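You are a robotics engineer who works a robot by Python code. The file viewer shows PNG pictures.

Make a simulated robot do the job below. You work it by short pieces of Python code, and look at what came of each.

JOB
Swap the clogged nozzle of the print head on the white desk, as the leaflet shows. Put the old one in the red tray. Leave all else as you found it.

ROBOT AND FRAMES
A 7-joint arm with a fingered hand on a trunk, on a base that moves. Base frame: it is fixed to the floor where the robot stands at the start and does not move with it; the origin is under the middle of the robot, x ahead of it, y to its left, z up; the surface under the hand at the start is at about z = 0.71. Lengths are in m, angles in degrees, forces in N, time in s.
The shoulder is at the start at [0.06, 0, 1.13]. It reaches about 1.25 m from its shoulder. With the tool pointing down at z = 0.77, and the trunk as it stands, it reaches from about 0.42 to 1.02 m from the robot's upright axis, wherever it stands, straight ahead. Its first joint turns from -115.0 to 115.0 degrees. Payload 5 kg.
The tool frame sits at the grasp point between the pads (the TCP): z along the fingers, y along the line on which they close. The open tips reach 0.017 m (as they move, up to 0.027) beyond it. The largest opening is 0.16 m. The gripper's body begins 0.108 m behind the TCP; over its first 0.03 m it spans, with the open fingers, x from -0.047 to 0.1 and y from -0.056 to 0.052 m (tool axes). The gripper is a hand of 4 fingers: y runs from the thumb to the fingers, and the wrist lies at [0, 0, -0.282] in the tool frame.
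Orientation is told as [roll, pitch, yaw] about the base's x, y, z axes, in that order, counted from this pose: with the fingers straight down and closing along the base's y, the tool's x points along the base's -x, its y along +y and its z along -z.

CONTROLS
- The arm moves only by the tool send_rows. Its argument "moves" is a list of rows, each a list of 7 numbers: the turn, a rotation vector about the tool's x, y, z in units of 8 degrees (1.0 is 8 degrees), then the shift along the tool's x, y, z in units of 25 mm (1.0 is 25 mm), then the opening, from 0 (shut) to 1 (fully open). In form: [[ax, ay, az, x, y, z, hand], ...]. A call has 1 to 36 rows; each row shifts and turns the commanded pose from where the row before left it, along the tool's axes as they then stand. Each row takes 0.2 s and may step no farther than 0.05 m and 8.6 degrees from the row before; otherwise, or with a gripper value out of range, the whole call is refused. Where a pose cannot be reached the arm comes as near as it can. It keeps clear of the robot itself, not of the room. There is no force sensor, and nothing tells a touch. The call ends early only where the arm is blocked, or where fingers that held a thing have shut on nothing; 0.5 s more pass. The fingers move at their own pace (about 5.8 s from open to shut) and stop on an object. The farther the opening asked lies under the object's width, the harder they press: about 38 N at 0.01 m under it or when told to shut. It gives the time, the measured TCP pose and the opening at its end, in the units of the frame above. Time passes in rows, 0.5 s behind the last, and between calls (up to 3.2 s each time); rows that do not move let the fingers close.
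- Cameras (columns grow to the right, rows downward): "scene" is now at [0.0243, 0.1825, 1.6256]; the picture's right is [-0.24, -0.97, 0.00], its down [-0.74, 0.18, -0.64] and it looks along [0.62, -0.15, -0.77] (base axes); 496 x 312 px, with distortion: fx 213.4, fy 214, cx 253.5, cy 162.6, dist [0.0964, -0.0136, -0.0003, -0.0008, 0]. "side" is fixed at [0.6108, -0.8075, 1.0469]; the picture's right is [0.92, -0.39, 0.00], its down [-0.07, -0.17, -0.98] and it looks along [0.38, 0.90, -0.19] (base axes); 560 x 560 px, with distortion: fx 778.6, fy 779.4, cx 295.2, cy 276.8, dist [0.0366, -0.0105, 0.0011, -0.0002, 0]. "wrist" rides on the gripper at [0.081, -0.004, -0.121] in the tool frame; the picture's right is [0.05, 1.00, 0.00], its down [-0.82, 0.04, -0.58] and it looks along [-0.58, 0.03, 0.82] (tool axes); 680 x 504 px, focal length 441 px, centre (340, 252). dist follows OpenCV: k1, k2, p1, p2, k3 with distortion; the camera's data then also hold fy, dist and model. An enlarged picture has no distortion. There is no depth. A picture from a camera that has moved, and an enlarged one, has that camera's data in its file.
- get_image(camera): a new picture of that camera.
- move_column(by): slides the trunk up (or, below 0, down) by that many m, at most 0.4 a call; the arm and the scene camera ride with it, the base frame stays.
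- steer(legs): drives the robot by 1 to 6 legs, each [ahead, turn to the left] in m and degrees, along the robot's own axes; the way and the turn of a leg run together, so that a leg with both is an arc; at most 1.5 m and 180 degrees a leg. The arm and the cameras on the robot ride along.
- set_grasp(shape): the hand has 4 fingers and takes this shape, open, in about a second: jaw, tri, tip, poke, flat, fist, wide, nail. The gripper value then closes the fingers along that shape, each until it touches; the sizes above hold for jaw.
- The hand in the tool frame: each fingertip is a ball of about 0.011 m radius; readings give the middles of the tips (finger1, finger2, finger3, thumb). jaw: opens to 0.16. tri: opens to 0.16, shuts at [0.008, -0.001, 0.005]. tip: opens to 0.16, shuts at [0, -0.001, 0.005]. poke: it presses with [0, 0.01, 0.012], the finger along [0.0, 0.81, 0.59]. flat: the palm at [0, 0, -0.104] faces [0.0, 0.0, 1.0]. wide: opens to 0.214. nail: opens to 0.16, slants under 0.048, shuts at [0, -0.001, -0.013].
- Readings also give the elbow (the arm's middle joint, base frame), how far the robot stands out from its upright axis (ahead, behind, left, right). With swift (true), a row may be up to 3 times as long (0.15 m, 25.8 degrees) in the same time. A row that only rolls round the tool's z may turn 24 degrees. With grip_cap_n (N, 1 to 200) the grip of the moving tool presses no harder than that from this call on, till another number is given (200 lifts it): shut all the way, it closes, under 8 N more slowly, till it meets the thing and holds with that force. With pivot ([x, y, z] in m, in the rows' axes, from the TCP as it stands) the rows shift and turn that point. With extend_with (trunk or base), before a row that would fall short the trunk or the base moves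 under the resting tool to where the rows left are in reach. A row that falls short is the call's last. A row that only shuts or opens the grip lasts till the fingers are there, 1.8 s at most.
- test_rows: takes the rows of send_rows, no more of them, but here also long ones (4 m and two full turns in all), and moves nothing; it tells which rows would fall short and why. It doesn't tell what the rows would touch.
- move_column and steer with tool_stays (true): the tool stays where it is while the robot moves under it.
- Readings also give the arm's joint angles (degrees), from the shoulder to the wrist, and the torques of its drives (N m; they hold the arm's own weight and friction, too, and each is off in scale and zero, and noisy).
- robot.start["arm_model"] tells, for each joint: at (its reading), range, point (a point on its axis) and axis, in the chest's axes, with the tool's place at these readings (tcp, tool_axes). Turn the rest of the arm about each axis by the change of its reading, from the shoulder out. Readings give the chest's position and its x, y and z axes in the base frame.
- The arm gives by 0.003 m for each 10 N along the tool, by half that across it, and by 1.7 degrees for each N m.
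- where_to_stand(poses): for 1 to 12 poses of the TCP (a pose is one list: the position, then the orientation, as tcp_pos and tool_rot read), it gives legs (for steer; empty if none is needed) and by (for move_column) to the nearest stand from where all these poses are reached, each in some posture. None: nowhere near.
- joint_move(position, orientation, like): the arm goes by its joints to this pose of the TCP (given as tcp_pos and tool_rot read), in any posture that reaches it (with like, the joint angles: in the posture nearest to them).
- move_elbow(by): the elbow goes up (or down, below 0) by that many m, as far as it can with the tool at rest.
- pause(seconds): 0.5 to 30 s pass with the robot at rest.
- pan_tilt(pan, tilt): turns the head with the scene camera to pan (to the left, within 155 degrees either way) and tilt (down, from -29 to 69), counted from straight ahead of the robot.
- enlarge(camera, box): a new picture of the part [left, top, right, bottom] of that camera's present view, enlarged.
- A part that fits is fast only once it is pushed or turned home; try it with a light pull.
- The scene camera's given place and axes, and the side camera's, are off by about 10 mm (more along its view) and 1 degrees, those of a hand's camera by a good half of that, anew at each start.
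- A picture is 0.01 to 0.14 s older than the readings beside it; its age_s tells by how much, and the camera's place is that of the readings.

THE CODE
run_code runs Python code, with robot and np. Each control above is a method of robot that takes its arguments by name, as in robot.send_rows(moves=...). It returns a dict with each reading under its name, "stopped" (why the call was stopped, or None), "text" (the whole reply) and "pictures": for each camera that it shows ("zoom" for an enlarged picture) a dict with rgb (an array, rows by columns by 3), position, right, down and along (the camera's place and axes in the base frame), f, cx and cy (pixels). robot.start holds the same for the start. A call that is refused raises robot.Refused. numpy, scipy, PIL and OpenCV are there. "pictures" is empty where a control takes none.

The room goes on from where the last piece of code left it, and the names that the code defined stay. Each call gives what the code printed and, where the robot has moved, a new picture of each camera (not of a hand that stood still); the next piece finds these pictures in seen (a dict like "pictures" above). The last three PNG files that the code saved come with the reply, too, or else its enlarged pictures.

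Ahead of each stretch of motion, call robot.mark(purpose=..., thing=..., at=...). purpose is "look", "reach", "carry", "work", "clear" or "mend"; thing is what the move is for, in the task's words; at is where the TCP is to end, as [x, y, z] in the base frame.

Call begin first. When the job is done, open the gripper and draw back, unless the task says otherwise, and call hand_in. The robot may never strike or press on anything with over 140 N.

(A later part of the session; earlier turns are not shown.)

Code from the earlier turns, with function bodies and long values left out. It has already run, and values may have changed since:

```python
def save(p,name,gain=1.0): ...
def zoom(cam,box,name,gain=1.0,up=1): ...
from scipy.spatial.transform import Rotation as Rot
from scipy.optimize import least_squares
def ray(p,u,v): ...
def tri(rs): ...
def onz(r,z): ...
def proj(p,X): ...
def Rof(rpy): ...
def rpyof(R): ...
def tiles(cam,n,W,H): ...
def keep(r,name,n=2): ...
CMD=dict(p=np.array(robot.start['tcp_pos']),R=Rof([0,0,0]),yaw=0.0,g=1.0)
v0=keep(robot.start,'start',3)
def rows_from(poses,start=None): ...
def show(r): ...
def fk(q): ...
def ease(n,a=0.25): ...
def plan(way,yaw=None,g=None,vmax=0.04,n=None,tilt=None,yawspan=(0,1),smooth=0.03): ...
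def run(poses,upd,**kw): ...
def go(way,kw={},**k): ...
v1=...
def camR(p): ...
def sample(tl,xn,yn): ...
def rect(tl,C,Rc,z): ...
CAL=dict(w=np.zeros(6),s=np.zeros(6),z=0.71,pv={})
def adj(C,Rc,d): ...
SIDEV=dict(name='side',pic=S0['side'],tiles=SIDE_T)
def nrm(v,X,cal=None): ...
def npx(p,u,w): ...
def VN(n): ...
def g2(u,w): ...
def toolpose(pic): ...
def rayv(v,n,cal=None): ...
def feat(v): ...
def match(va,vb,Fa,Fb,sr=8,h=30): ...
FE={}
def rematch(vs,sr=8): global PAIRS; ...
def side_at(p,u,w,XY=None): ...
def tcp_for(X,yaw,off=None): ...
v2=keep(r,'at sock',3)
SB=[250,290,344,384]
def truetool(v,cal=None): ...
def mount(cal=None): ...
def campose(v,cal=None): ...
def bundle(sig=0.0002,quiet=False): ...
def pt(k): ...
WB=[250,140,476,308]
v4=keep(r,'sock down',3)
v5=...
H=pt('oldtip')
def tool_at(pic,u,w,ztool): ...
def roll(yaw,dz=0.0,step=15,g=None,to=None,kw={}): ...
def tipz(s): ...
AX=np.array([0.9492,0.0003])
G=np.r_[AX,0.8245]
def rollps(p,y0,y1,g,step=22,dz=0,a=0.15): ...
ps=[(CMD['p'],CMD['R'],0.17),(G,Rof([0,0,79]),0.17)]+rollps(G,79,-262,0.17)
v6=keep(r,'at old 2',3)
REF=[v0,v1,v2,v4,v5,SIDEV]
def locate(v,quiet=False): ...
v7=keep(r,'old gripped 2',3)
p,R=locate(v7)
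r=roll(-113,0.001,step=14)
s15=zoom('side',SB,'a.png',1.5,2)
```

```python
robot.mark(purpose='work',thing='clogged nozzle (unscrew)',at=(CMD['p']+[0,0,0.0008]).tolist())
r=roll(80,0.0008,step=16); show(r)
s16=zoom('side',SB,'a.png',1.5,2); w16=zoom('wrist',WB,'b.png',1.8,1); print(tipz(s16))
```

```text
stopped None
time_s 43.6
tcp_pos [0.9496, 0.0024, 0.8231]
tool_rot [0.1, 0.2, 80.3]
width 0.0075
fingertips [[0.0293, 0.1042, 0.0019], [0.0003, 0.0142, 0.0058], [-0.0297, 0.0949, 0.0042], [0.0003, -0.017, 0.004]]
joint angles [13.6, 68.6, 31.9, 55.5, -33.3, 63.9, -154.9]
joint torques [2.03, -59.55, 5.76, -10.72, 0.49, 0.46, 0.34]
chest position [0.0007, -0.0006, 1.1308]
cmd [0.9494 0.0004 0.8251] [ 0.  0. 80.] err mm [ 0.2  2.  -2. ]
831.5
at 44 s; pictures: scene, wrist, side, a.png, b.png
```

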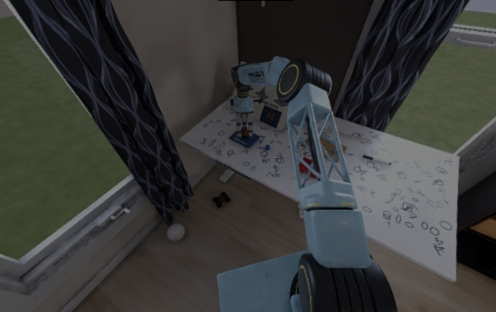

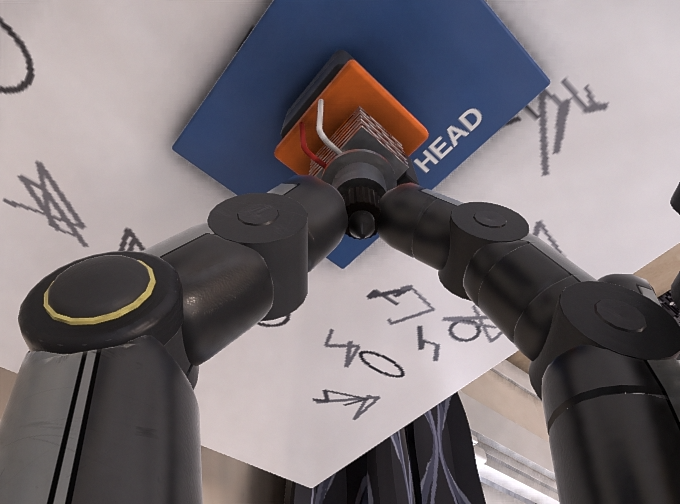

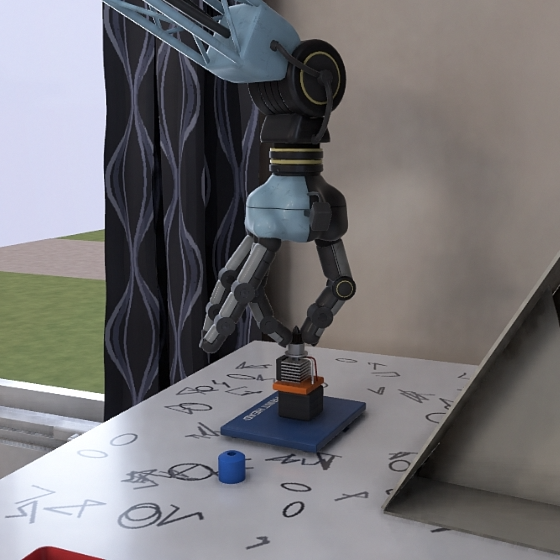

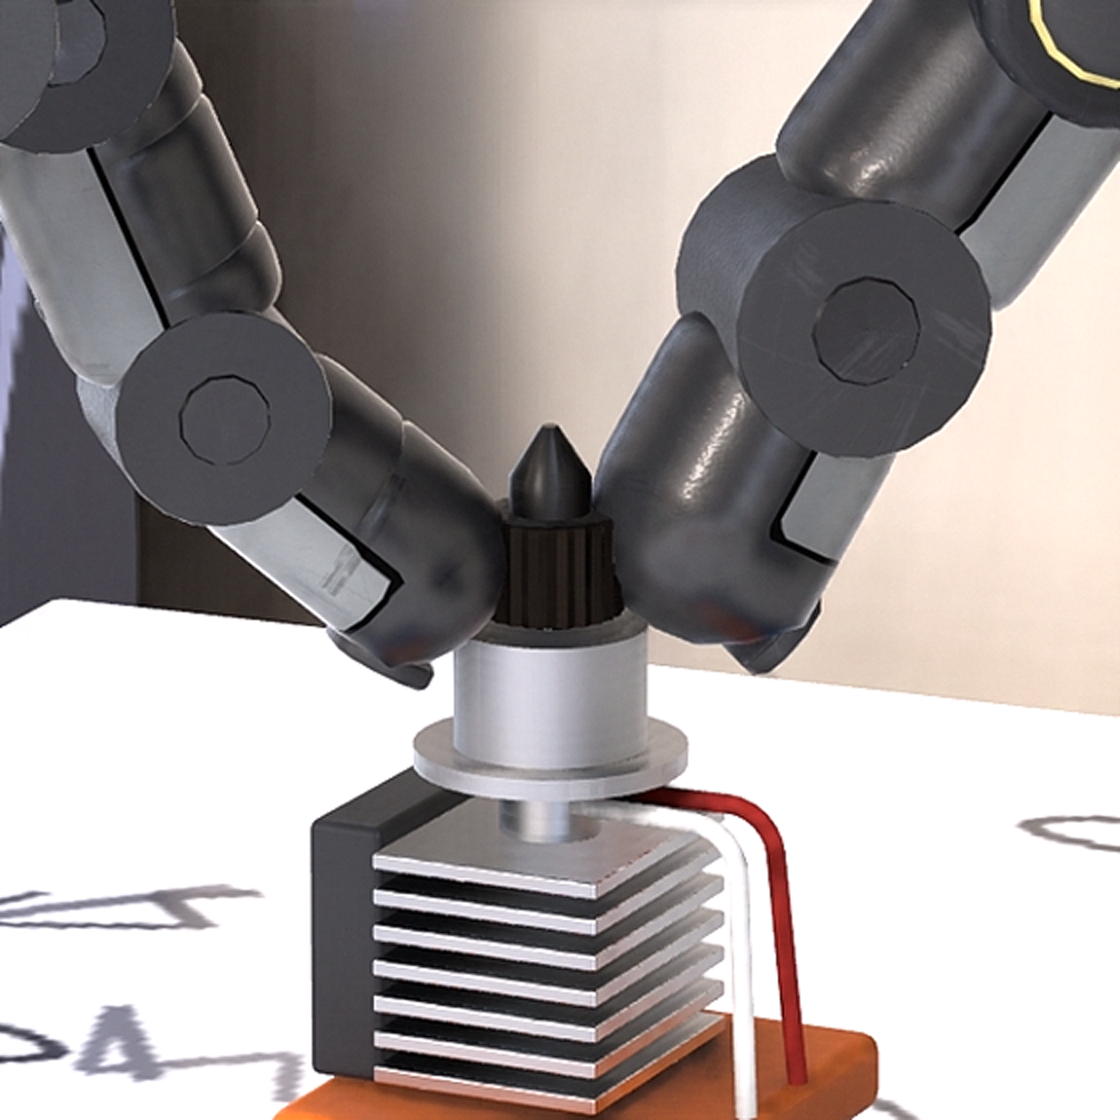

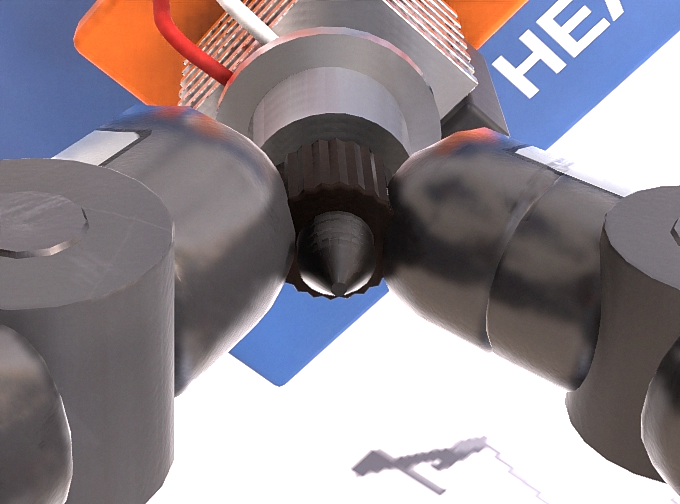

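```python
v8=keep(r,'end 2',3); p,R=locate(v8)
G=CMD['p']+[0,0,0.0005]
robot.mark(purpose='reach',thing='clogged nozzle (new grip for the next turn)',at=G.tolist())
ps=[(CMD['p'],CMD['R'],0.17),(G,Rof([0,0,74]),0.17)]+rollps(G,74,-262,0.17)
r=run(ps,dict(yaw=-262,g=0.17)); show(r)
v9=keep(r,'at old 3',3); p,R=locate(v9); print(R.T@(H-p)*1000)
w17=zoom('wrist',WB,'a.png',1.8,1); print(tipz(zoom('side',SB,'c.png',1.5,1)))
```

```text
end 2 76 true [0.9493 0.0005 0.8242] [ 0.1821  0.1404 80.3053] true-cmd mm [-0.1445  0.0849 -0.8888] sd [0.21 0.09 0.12]
stopped None
time_s 49.4
tcp_pos [0.9485, 0.0013, 0.8253]
tool_rot [-0.1, -0.3, 98.1]
width 0.028
fingertips [[0.0297, 0.1247, -0.0137], [-0.0005, 0.0233, 0.0061], [-0.0297, 0.1253, -0.0154], [0.0008, -0.0271, 0.004]]
joint angles [-14.0, 68.5, -32.6, 55.8, 34.3, 63.8, 156.0]
joint torques [3.25, -57.07, -11.06, -10.81, 0.01, -0.12, 0.23]
chest position [0.0002, -0.0003, 1.1309]
cmd [0.9494 0.0004 0.8256] [ 0.  0. 98.] err mm [-0.9  0.9 -0.3]
at old 3 127 true [0.9489 0.0007 0.8257] [-0.0759 -0.2887 97.9753] true-cmd mm [-0.4541  0.2732  0.0725] sd [0.19 0.09 0.1 ]
[ 0.5281 -0.389  -4.2362]
831.47
at 49 s; pictures: scene, wrist, side, a.png, c.png
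```

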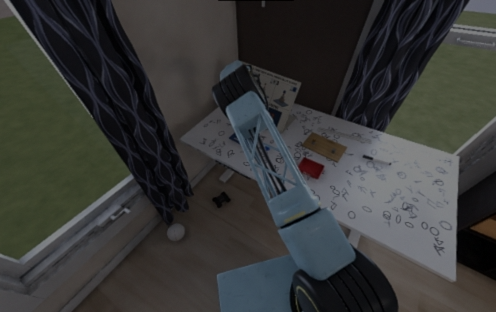

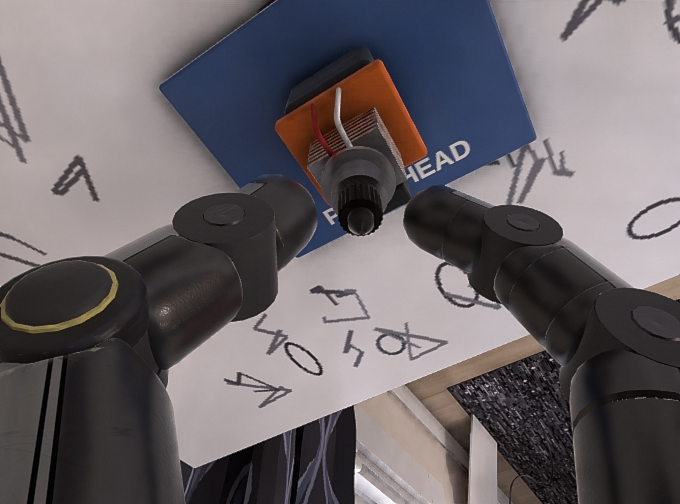

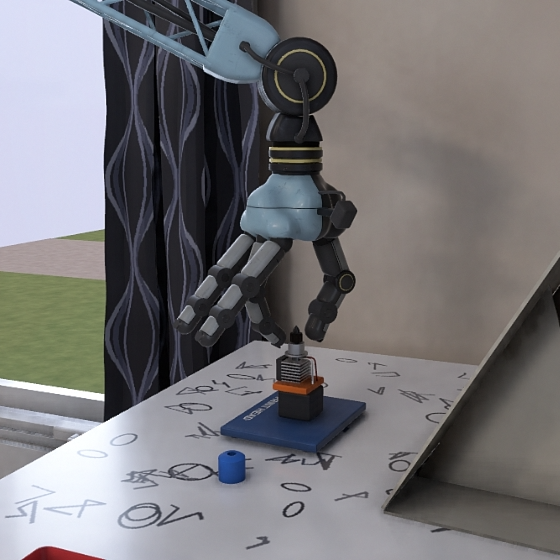

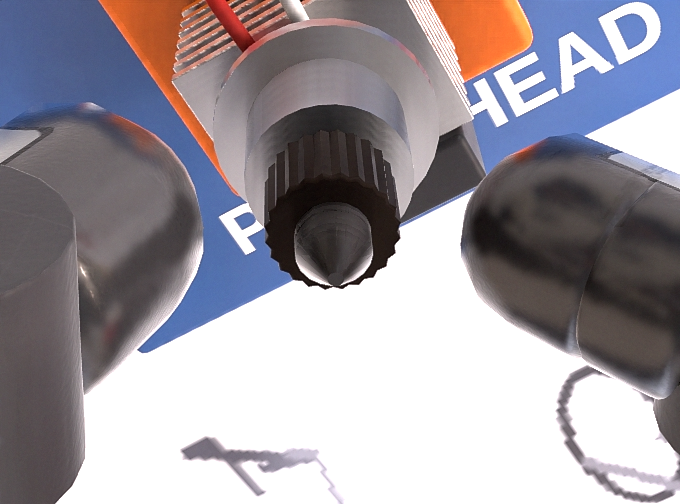

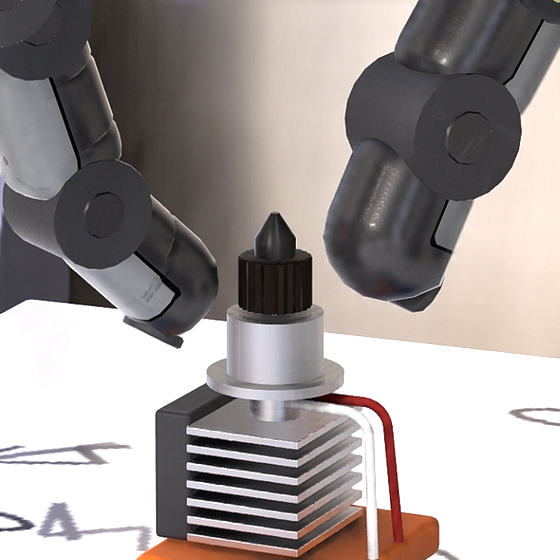

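```python
G=CMD['p']+[0.0002,-0.0002,-0.0007]
robot.mark(purpose='work',thing='clogged nozzle (unscrew)',at=(G+[0,0,0.002]).tolist())
r=run([(G,CMD['R'],0.14),(G,CMD['R'],0.0)],dict(g=0.0),grip_cap_n=15)
w18=zoom('wrist',WB,'c.png',1.8,1)
r=roll(-113,0.002,step=16); show(r)
s19=zoom('side',SB,'a.png',1.5,2); w19=zoom('wrist',WB,'b.png',1.8,1); print(tipz(s19))
```

```text
stopped None
time_s 54.6
tcp_pos [0.9489, 0.0016, 0.8245]
tool_rot [0.0, 0.1, -112.4]
width 0.0115
fingertips [[0.0301, 0.0987, 0.0044], [-0.0003, 0.0146, 0.0055], [-0.0293, 0.0953, 0.0037], [0.0005, -0.0161, 0.0044]]
joint angles [-1.9, 64.8, -4.2, 55.8, 4.5, 59.5, 20.2]
joint torques [6.28, -62.4, -6.93, -14.44, -0.49, -1.5, 0.51]
chest position [0.0003, -0.0003, 1.1308]
cmd [0.9496 0.0002 0.8269] [   0.    0. -113.] err mm [-0.7  1.4 -2.4]
831.74
at 55 s; pictures: scene, wrist, side, c.png, a.png, b.png
```

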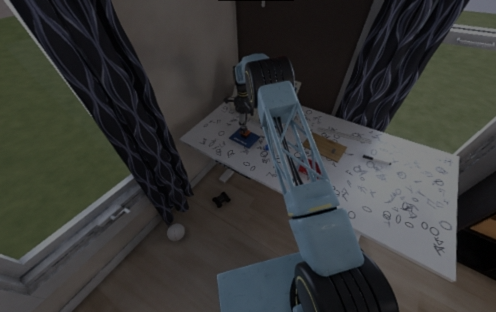

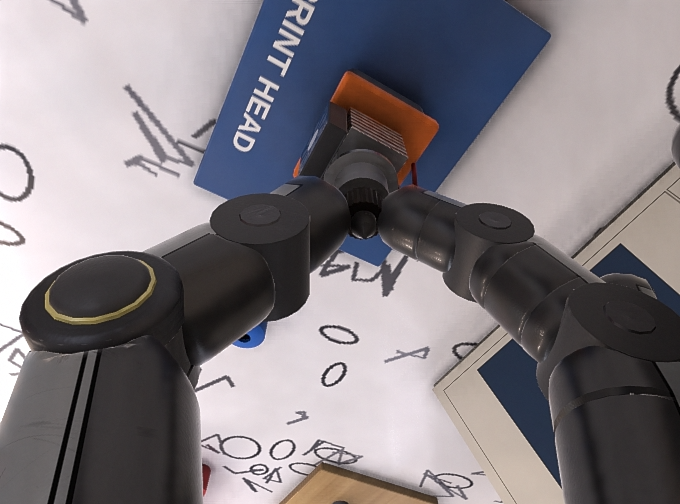

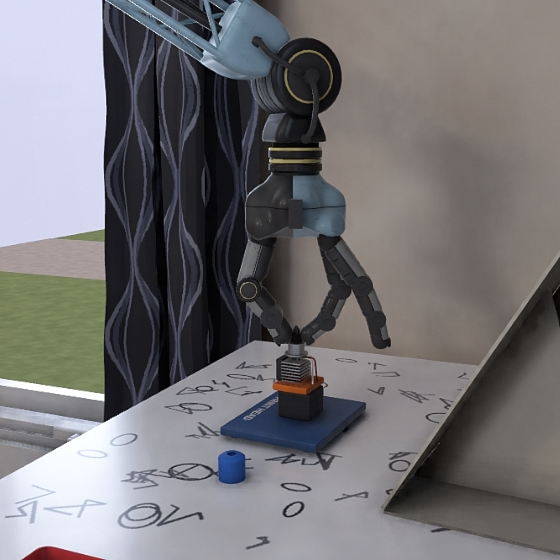

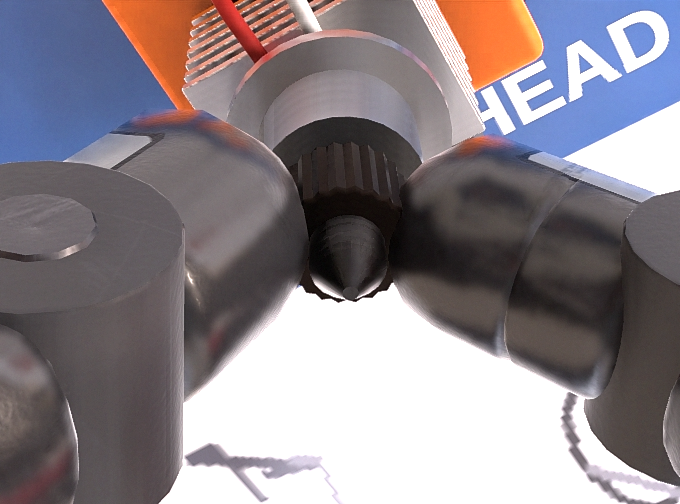

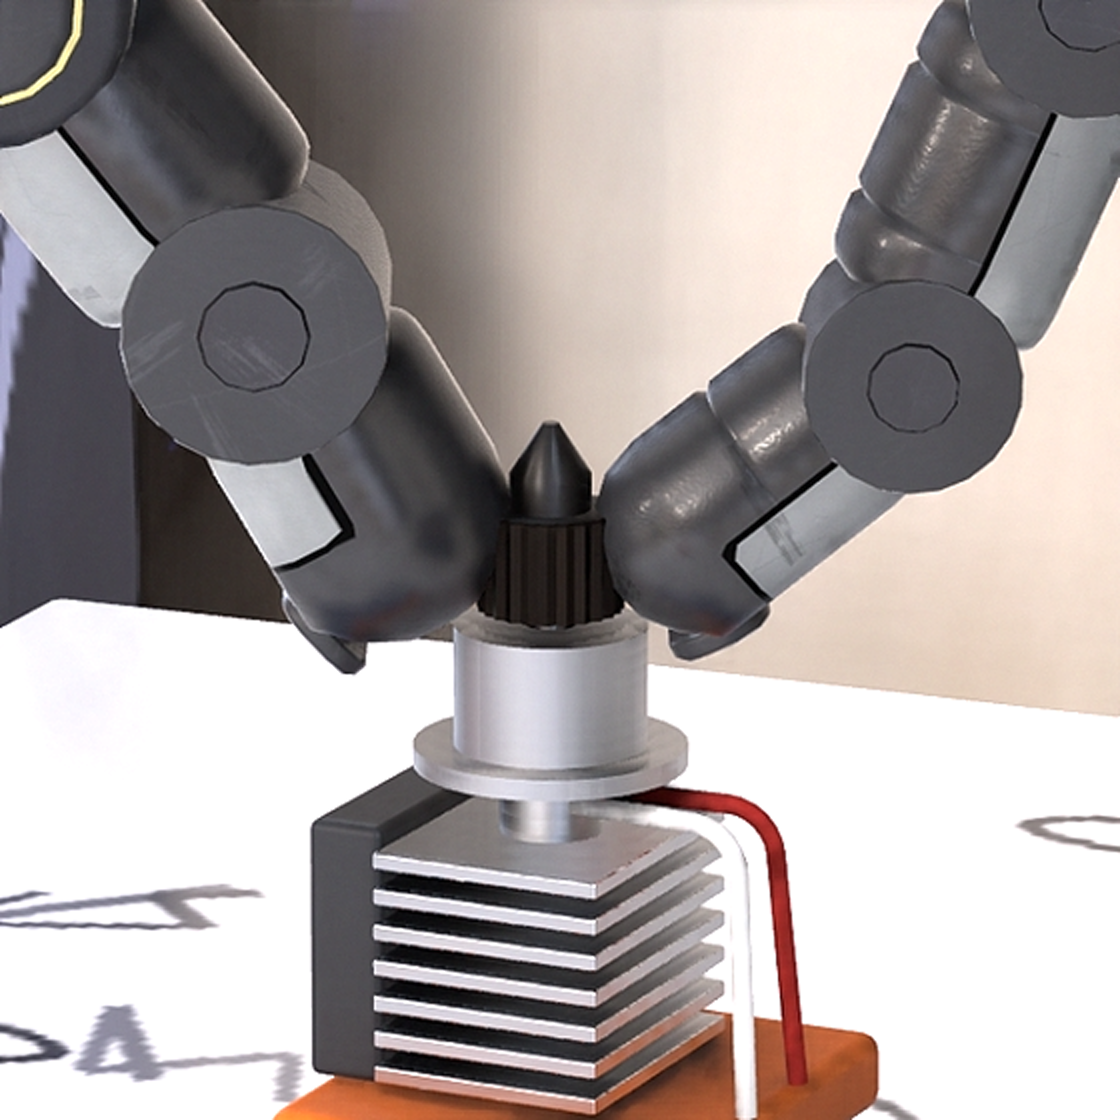

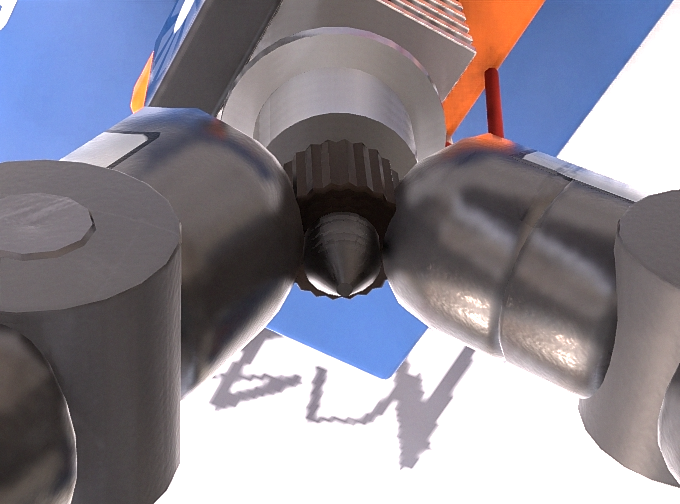

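```python
robot.mark(purpose='work',thing='clogged nozzle (unscrew)',at=(CMD['p']+[0,0,0.0003]).tolist())
r=roll(85,0.0003,step=18); show(r)
s20=zoom('side',SB,'a.png',1.5,2); w20=zoom('wrist',WB,'b.png',1.8,1); print(tipz(s20))
v10=keep(r,'end 3',3); p,R=locate(v10)
```

```text
stopped None
time_s 57.6
tcp_pos [0.9494, 0.0002, 0.8261]
tool_rot [0.2, 0.2, 85.5]
width 0.0109
fingertips [[0.0301, 0.0987, 0.0044], [-0.0003, 0.0146, 0.0055], [-0.0293, 0.0953, 0.0037], [0.0005, -0.0161, 0.0044]]
joint angles [13.9, 68.7, 32.8, 55.4, -34.3, 64.2, -159.6]
joint torques [3.25, -60.62, 4.12, -11.18, 0.34, 0.36, 0.36]
chest position [0.0007, -0.0006, 1.1308]
cmd [0.9496 0.0002 0.8272] [ 0.  0. 85.] err mm [-0.2  0.  -1.1]
832.2
end 3 93 true [ 0.9502 -0.      0.8258] [ 0.125   0.2144 85.444 ] true-cmd mm [ 0.6267 -0.2394 -1.4254] sd [0.22 0.09 0.13]
at 58 s; pictures: scene, wrist, side, a.png, b.png
```

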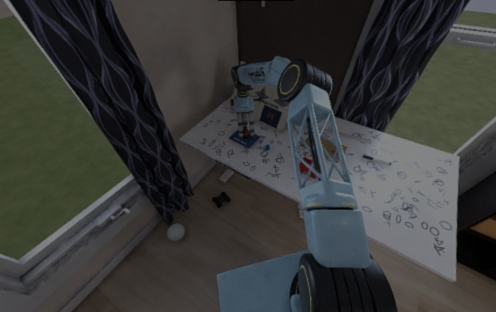

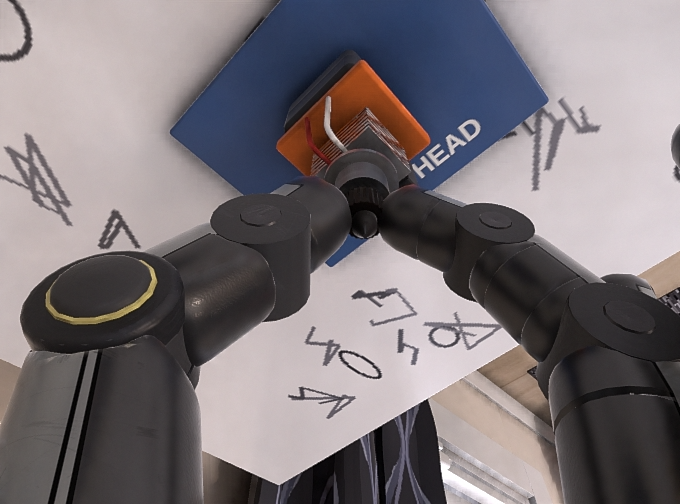

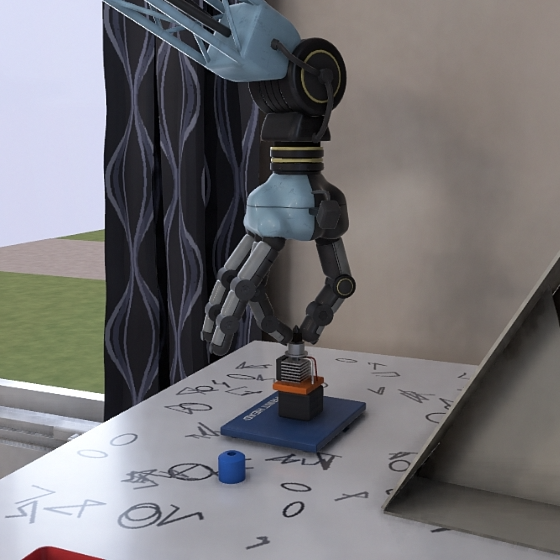

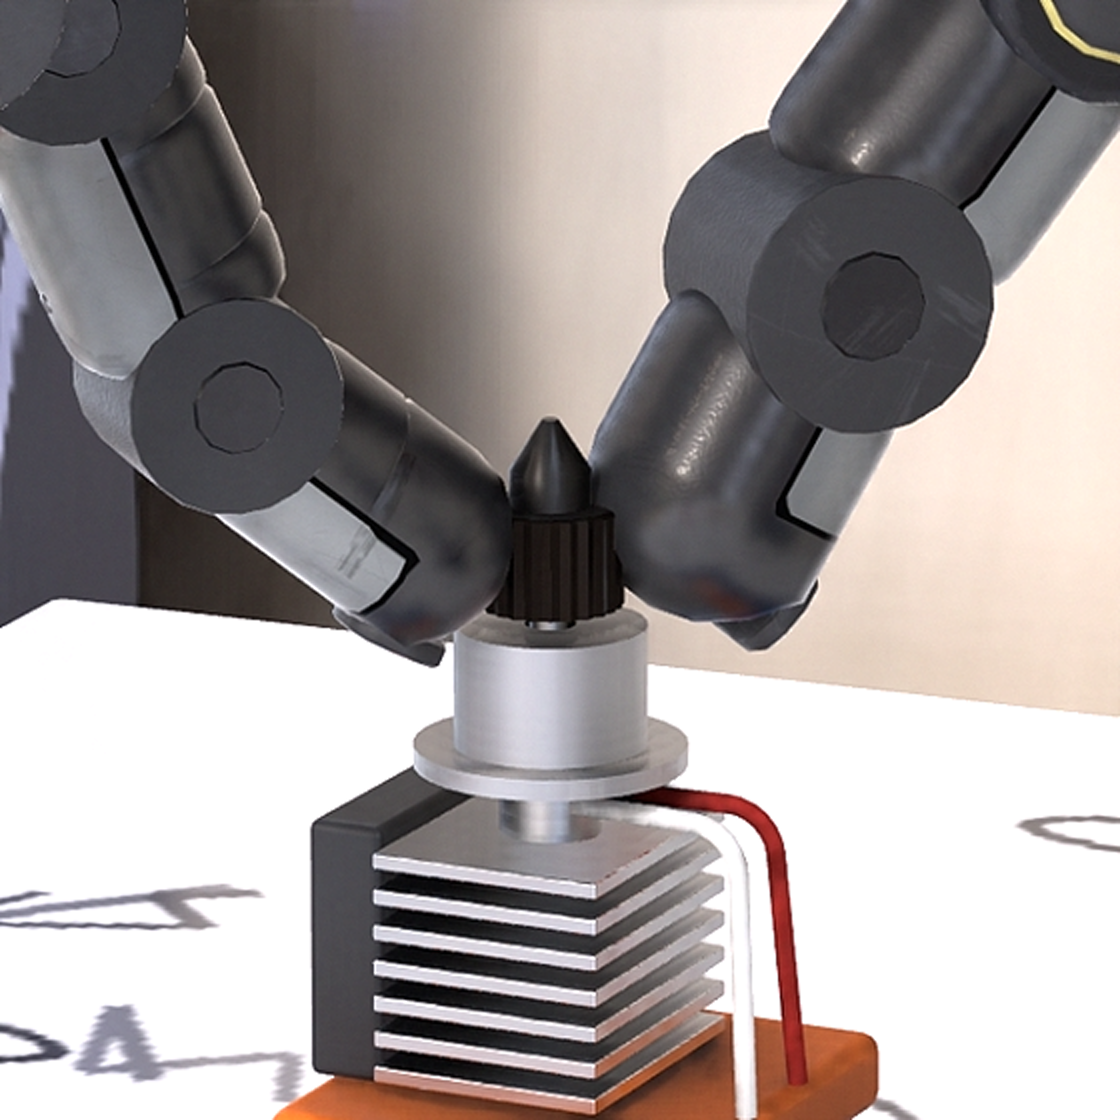

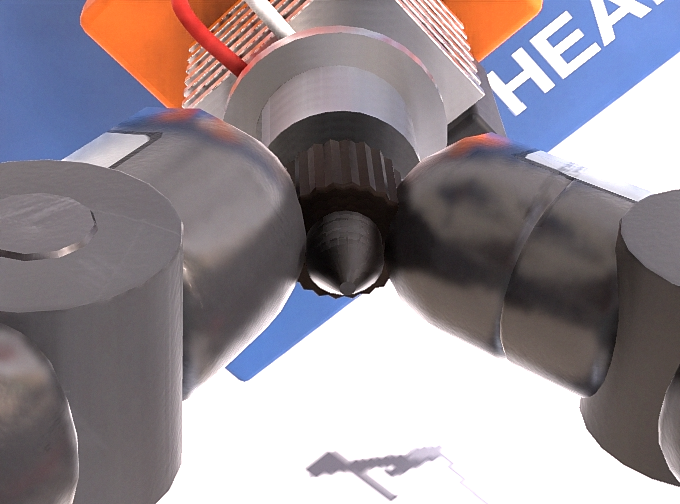

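```python
G=np.array([0.9495,0.0003,0.8252])
robot.mark(purpose='reach',thing='clogged nozzle (new grip for the next turn)',at=G.tolist())
ps=[(CMD['p'],CMD['R'],0.17),(G,Rof([0,0,79]),0.17)]+rollps(G,79,-262,0.17)
r=run(ps,dict(yaw=-262,g=0.17)); show(r)
v11=keep(r,'at old 4',3); p,R=locate(v11); e=R.T@(H-p)*1000; print(e)
print(tipz(zoom('side',SB,'c.png',1.5,1)))
if not r['stopped'] and np.abs(e[:2]).max()<1.3 and 0.8235<p[2]<0.8268:
    robot.mark(purpose='work',thing='clogged nozzle (unscrew)',at=(G+[0,0,0.002]).tolist())
    r=run([(G,CMD['R'],0.0)],dict(g=0.0),grip_cap_n=15)
    r=roll(-113,0.002,step=16); show(r)
    s21=zoom('side',SB,'a.png',1.5,2); w21=zoom('wrist',WB,'b.png',1.8,1); print(tipz(s21))
```

```text
stopped None
time_s 63.3
tcp_pos [0.9489, 0.002, 0.8252]
tool_rot [0.0, 0.0, 97.9]
width 0.0262
fingertips [[0.0298, 0.1229, -0.012], [-0.0007, 0.0244, 0.0064], [-0.03, 0.1247, -0.0148], [0.0002, -0.0263, 0.0052]]
joint angles [-14.1, 68.6, -32.7, 55.7, 34.2, 63.7, 156.3]
joint torques [2.83, -55.78, -10.74, -10.72, 0.1, 0.11, 0.29]
chest position [0.0003, -0.0004, 1.1309]
cmd [0.9495 0.0003 0.8252] [ 0.  0. 98.] err mm [-0.6  1.7  0. ]
at old 4 124 true [0.9497 0.0005 0.8255] [-0.068  -0.0307 97.9047] true-cmd mm [0.2212 0.2129 0.3134] sd [0.2  0.09 0.11]
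[ 0.2813  0.3565 -4.3937]
832.21
stopped None
time_s 67.9
tcp_pos [0.9496, 0.0002, 0.8263]
tool_rot [0.1, 0.1, -112.5]
width 0.0092
fingertips [[0.0302, 0.0965, 0.0053], [-0.0001, 0.0142, 0.0061], [-0.0301, 0.0954, 0.0046], [-0.0003, -0.0175, 0.0037]]
joint angles [-1.9, 64.7, -4.2, 55.9, 4.5, 59.4, 20.3]
joint torques [2.95, -66.2, -5.41, -15.44, 0.16, -0.83, 0.48]
chest position [0.0006, -0.0005, 1.1308]
cmd [0.9495 0.0003 0.8272] [   0.    0. -113.] err mm [ 0.1 -0.1 -0.9]
832.46
at 68 s; pictures: scene, wrist, side, c.png, a.png, b.png
```

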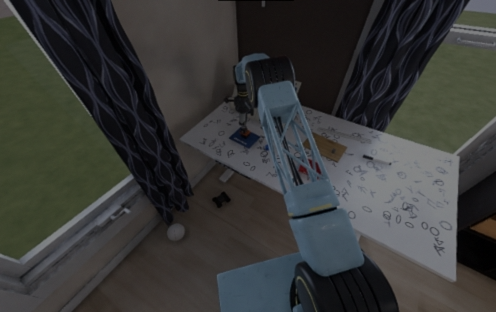

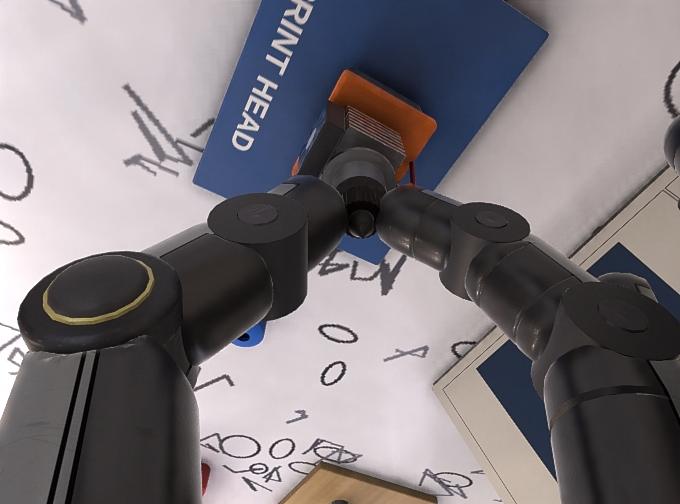

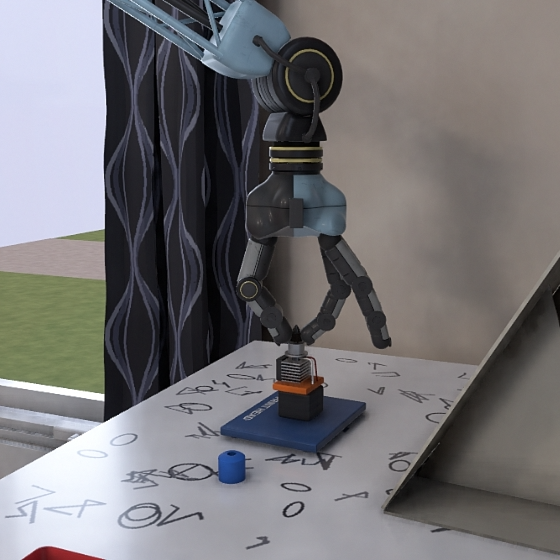

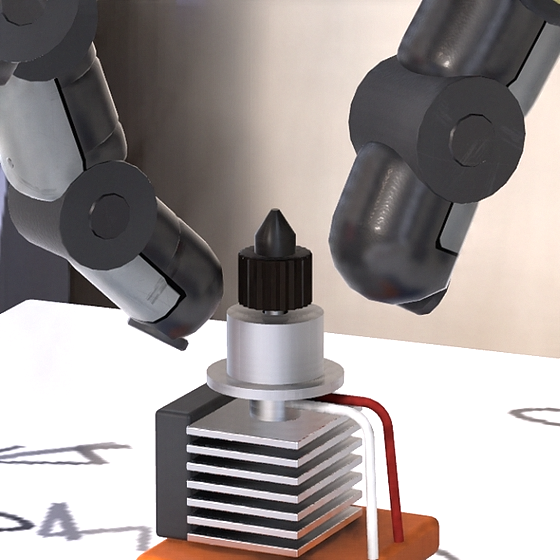

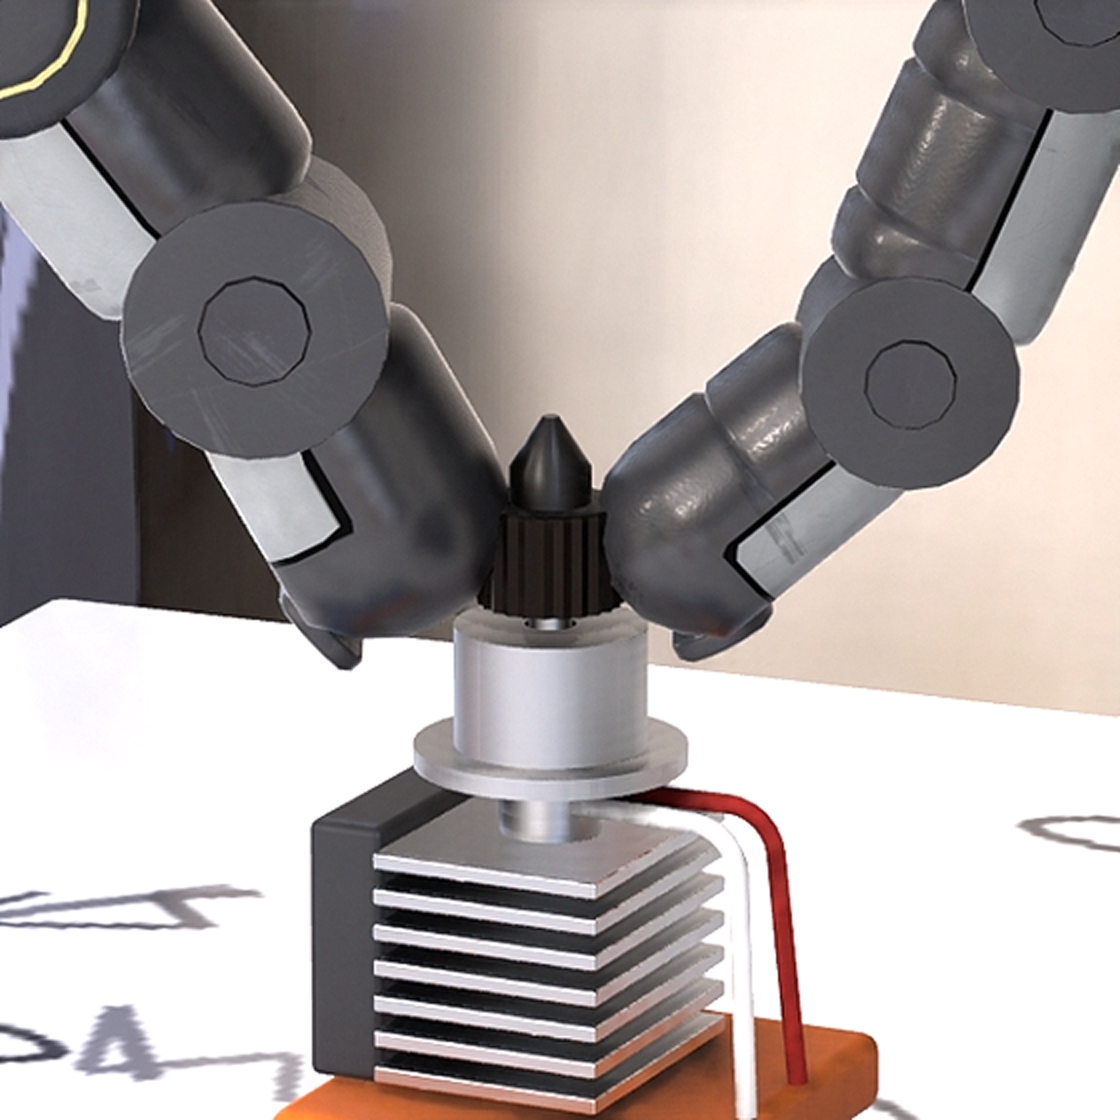

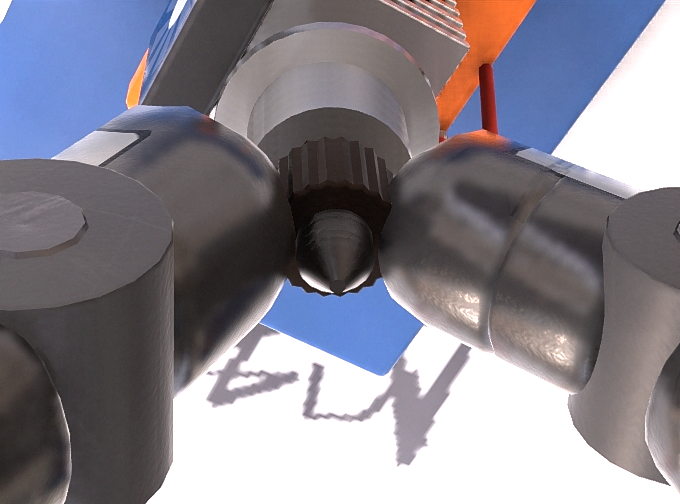

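```python
robot.mark(purpose='work',thing='clogged nozzle (unscrew)',at=(CMD['p']+[0,0,0.0003]).tolist())
r=roll(85,0.0003,step=18); show(r)
s22=zoom('side',SB,'a.png',1.5,2); w22=zoom('wrist',WB,'b.png',1.8,1); print(tipz(s22))
v12=keep(r,'end 4',3); p,R=locate(v12)
```

```text
stopped None
time_s 70.8
tcp_pos [0.9498, 0.0006, 0.8266]
tool_rot [0.2, 0.0, 85.3]
width 0.0089
fingertips [[0.0302, 0.0965, 0.0053], [-0.0003, 0.0145, 0.006], [-0.0301, 0.0954, 0.0046], [-0.0001, -0.0167, 0.0043]]
joint angles [14.0, 68.7, 32.9, 55.3, -34.1, 64.3, -159.6]
joint torques [6.56, -61.19, 3.78, -12.55, -0.69, 0.0, 0.26]
chest position [0.0006, -0.0004, 1.1309]
cmd [0.9495 0.0003 0.8275] [ 0.  0. 85.] err mm [ 0.3  0.3 -0.9]
832.84
end 4 96 true [0.9496 0.0001 0.8263] [ 0.2439 -0.0381 85.1768] true-cmd mm [ 0.15   -0.2232 -1.2224] sd [0.21 0.09 0.12]
at 71 s; pictures: scene, wrist, side, a.png, b.png
```

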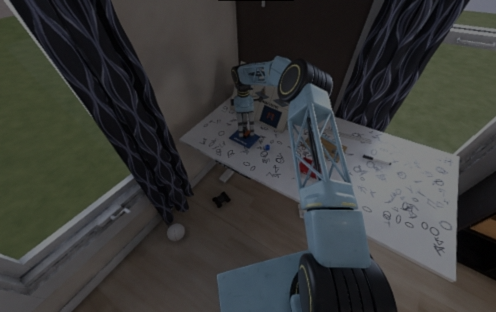

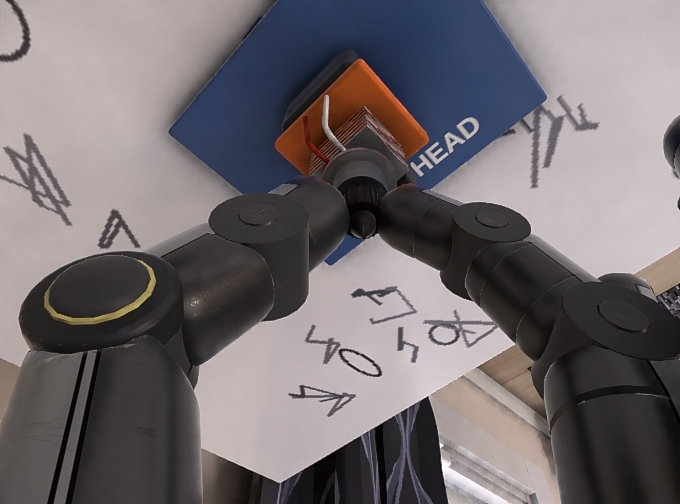

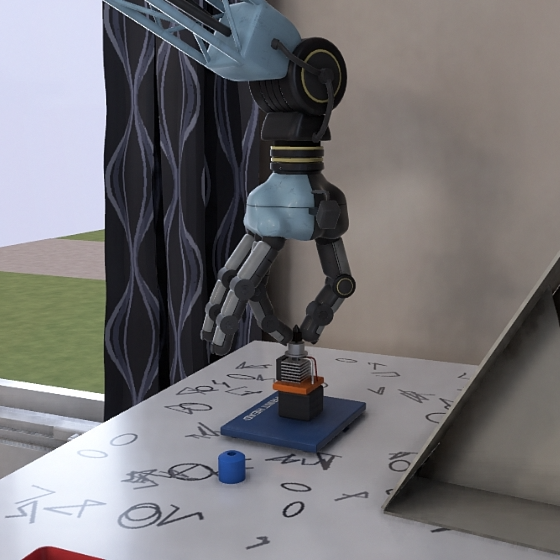

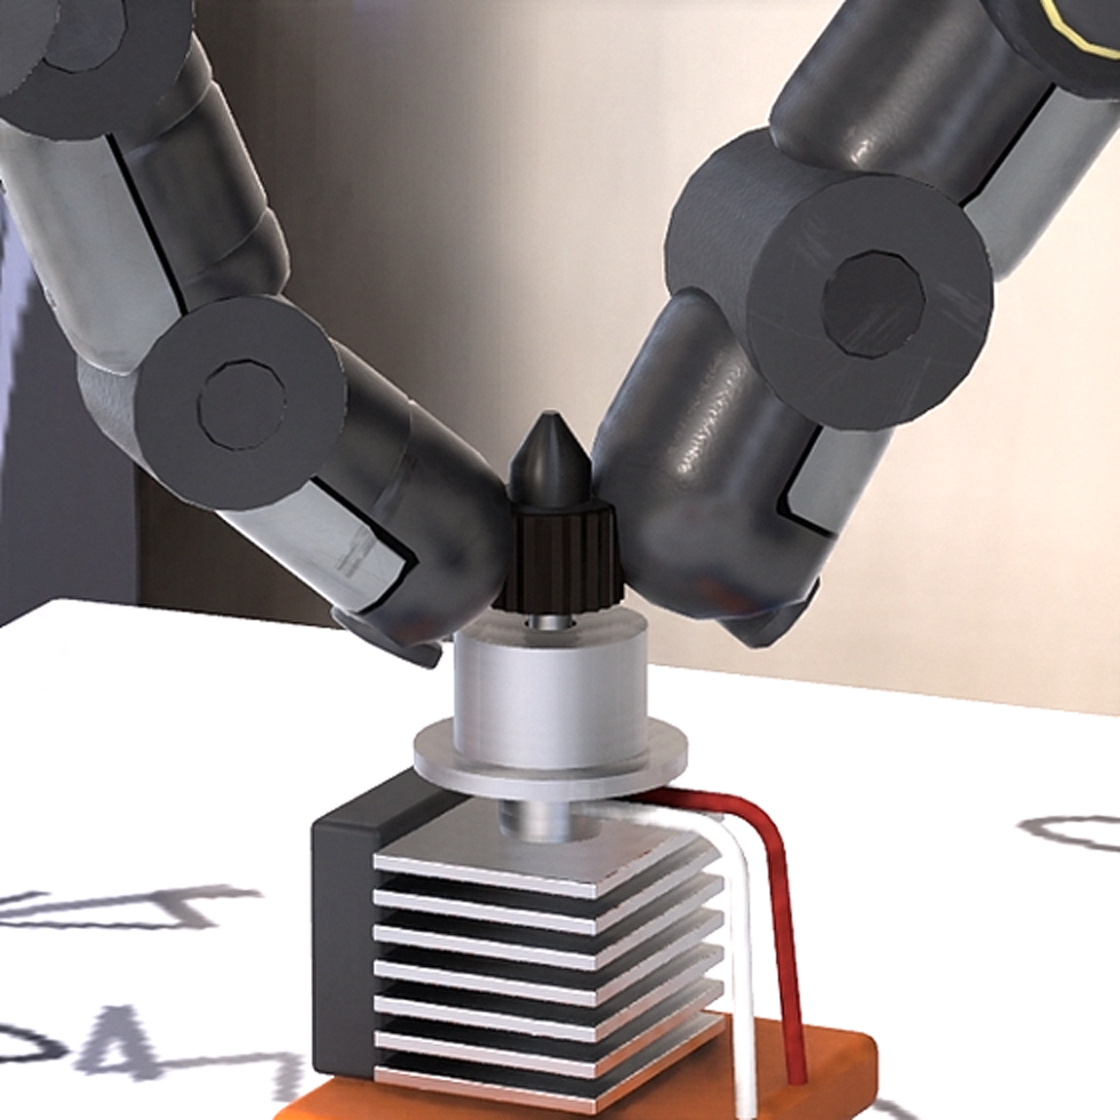

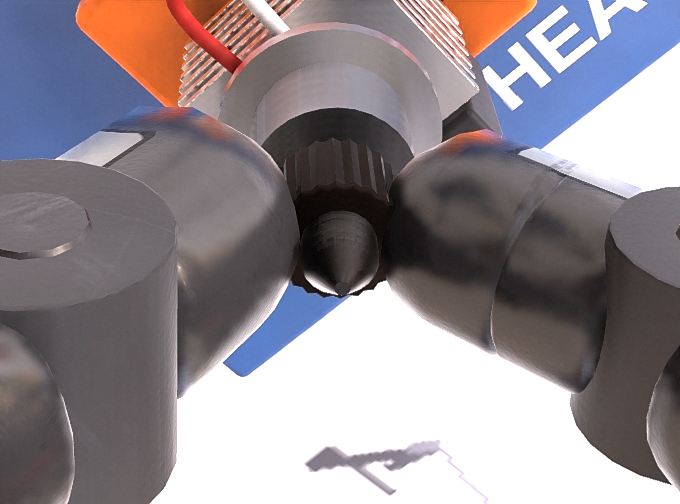

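```python
G=np.array([0.9495,0.0003,0.8256])
robot.mark(purpose='reach',thing='clogged nozzle (new grip for the next turn)',at=G.tolist())
ps=[(CMD['p'],CMD['R'],0.16),(G,Rof([0,0,79]),0.16)]+rollps(G,79,-262,0.16,step=23.5)
r=run(ps,dict(yaw=-262,g=0.16)); show(r)
v13=keep(r,'at old 5',3); p,R=locate(v13); e=R.T@(H-p)*1000; print(e)
print(tipz(zoom('side',SB,'c.png',1.5,1)))
if not r['stopped'] and np.abs(e[:2]).max()<1.3 and 0.8235<p[2]<0.8272:
    robot.mark(purpose='work',thing='clogged nozzle (unscrew)',at=(G+[0,0,0.0015]).tolist())
    r=run([(G,CMD['R'],0.0)],dict(g=0.0),grip_cap_n=15)
    r=roll(-113,0.0015,step=16); show(r)
    s23=zoom('side',SB,'a.png',1.5,2); w23=zoom('wrist',WB,'b.png',1.8,1); print(tipz(s23))
```

```text
stopped None
time_s 76.2
tcp_pos [0.9498, 0.0006, 0.8264]
tool_rot [-0.1, -0.4, 98.2]
width 0.0243
fingertips [[0.0297, 0.1242, -0.0143], [0.0003, 0.0232, 0.0076], [-0.0292, 0.1251, -0.0149], [-0.0001, -0.0251, 0.0049]]
joint angles [-13.9, 68.5, -32.5, 55.7, 34.2, 63.8, 156.0]
joint torques [2.62, -57.09, -11.1, -10.89, 0.23, -0.05, 0.32]
chest position [0.0004, -0.0004, 1.1308]
cmd [0.9495 0.0003 0.8256] [ 0.  0. 98.] err mm [0.3 0.3 0.8]
at old 5 127 true [ 0.9497 -0.      0.8259] [-0.0537 -0.2778 98.112 ] true-cmd mm [ 0.1579 -0.3261  0.2839] sd [0.19 0.09 0.1 ]
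[-0.2619  0.2203 -4.0216]
832.84
stopped None
time_s 80.5
tcp_pos [0.9496, 0.001, 0.8278]
tool_rot [-0.1, -0.1, -112.8]
width 0.0087
fingertips [[0.0304, 0.0952, 0.0038], [0.0003, 0.0142, 0.0057], [-0.0299, 0.0949, 0.0052], [0.0005, -0.0177, 0.0037]]
joint angles [-2.0, 64.9, -4.2, 55.3, 4.3, 60.1, 20.8]
joint torques [2.95, -57.66, -5.04, -12.16, 0.11, -0.05, 0.29]
chest position [0.0005, -0.0005, 1.1309]
cmd [0.9495 0.0003 0.8271] [   0.    0. -113.] err mm [0.1 0.7 0.7]
835.15
at 80 s; pictures: scene, wrist, side, c.png, a.png, b.png
```

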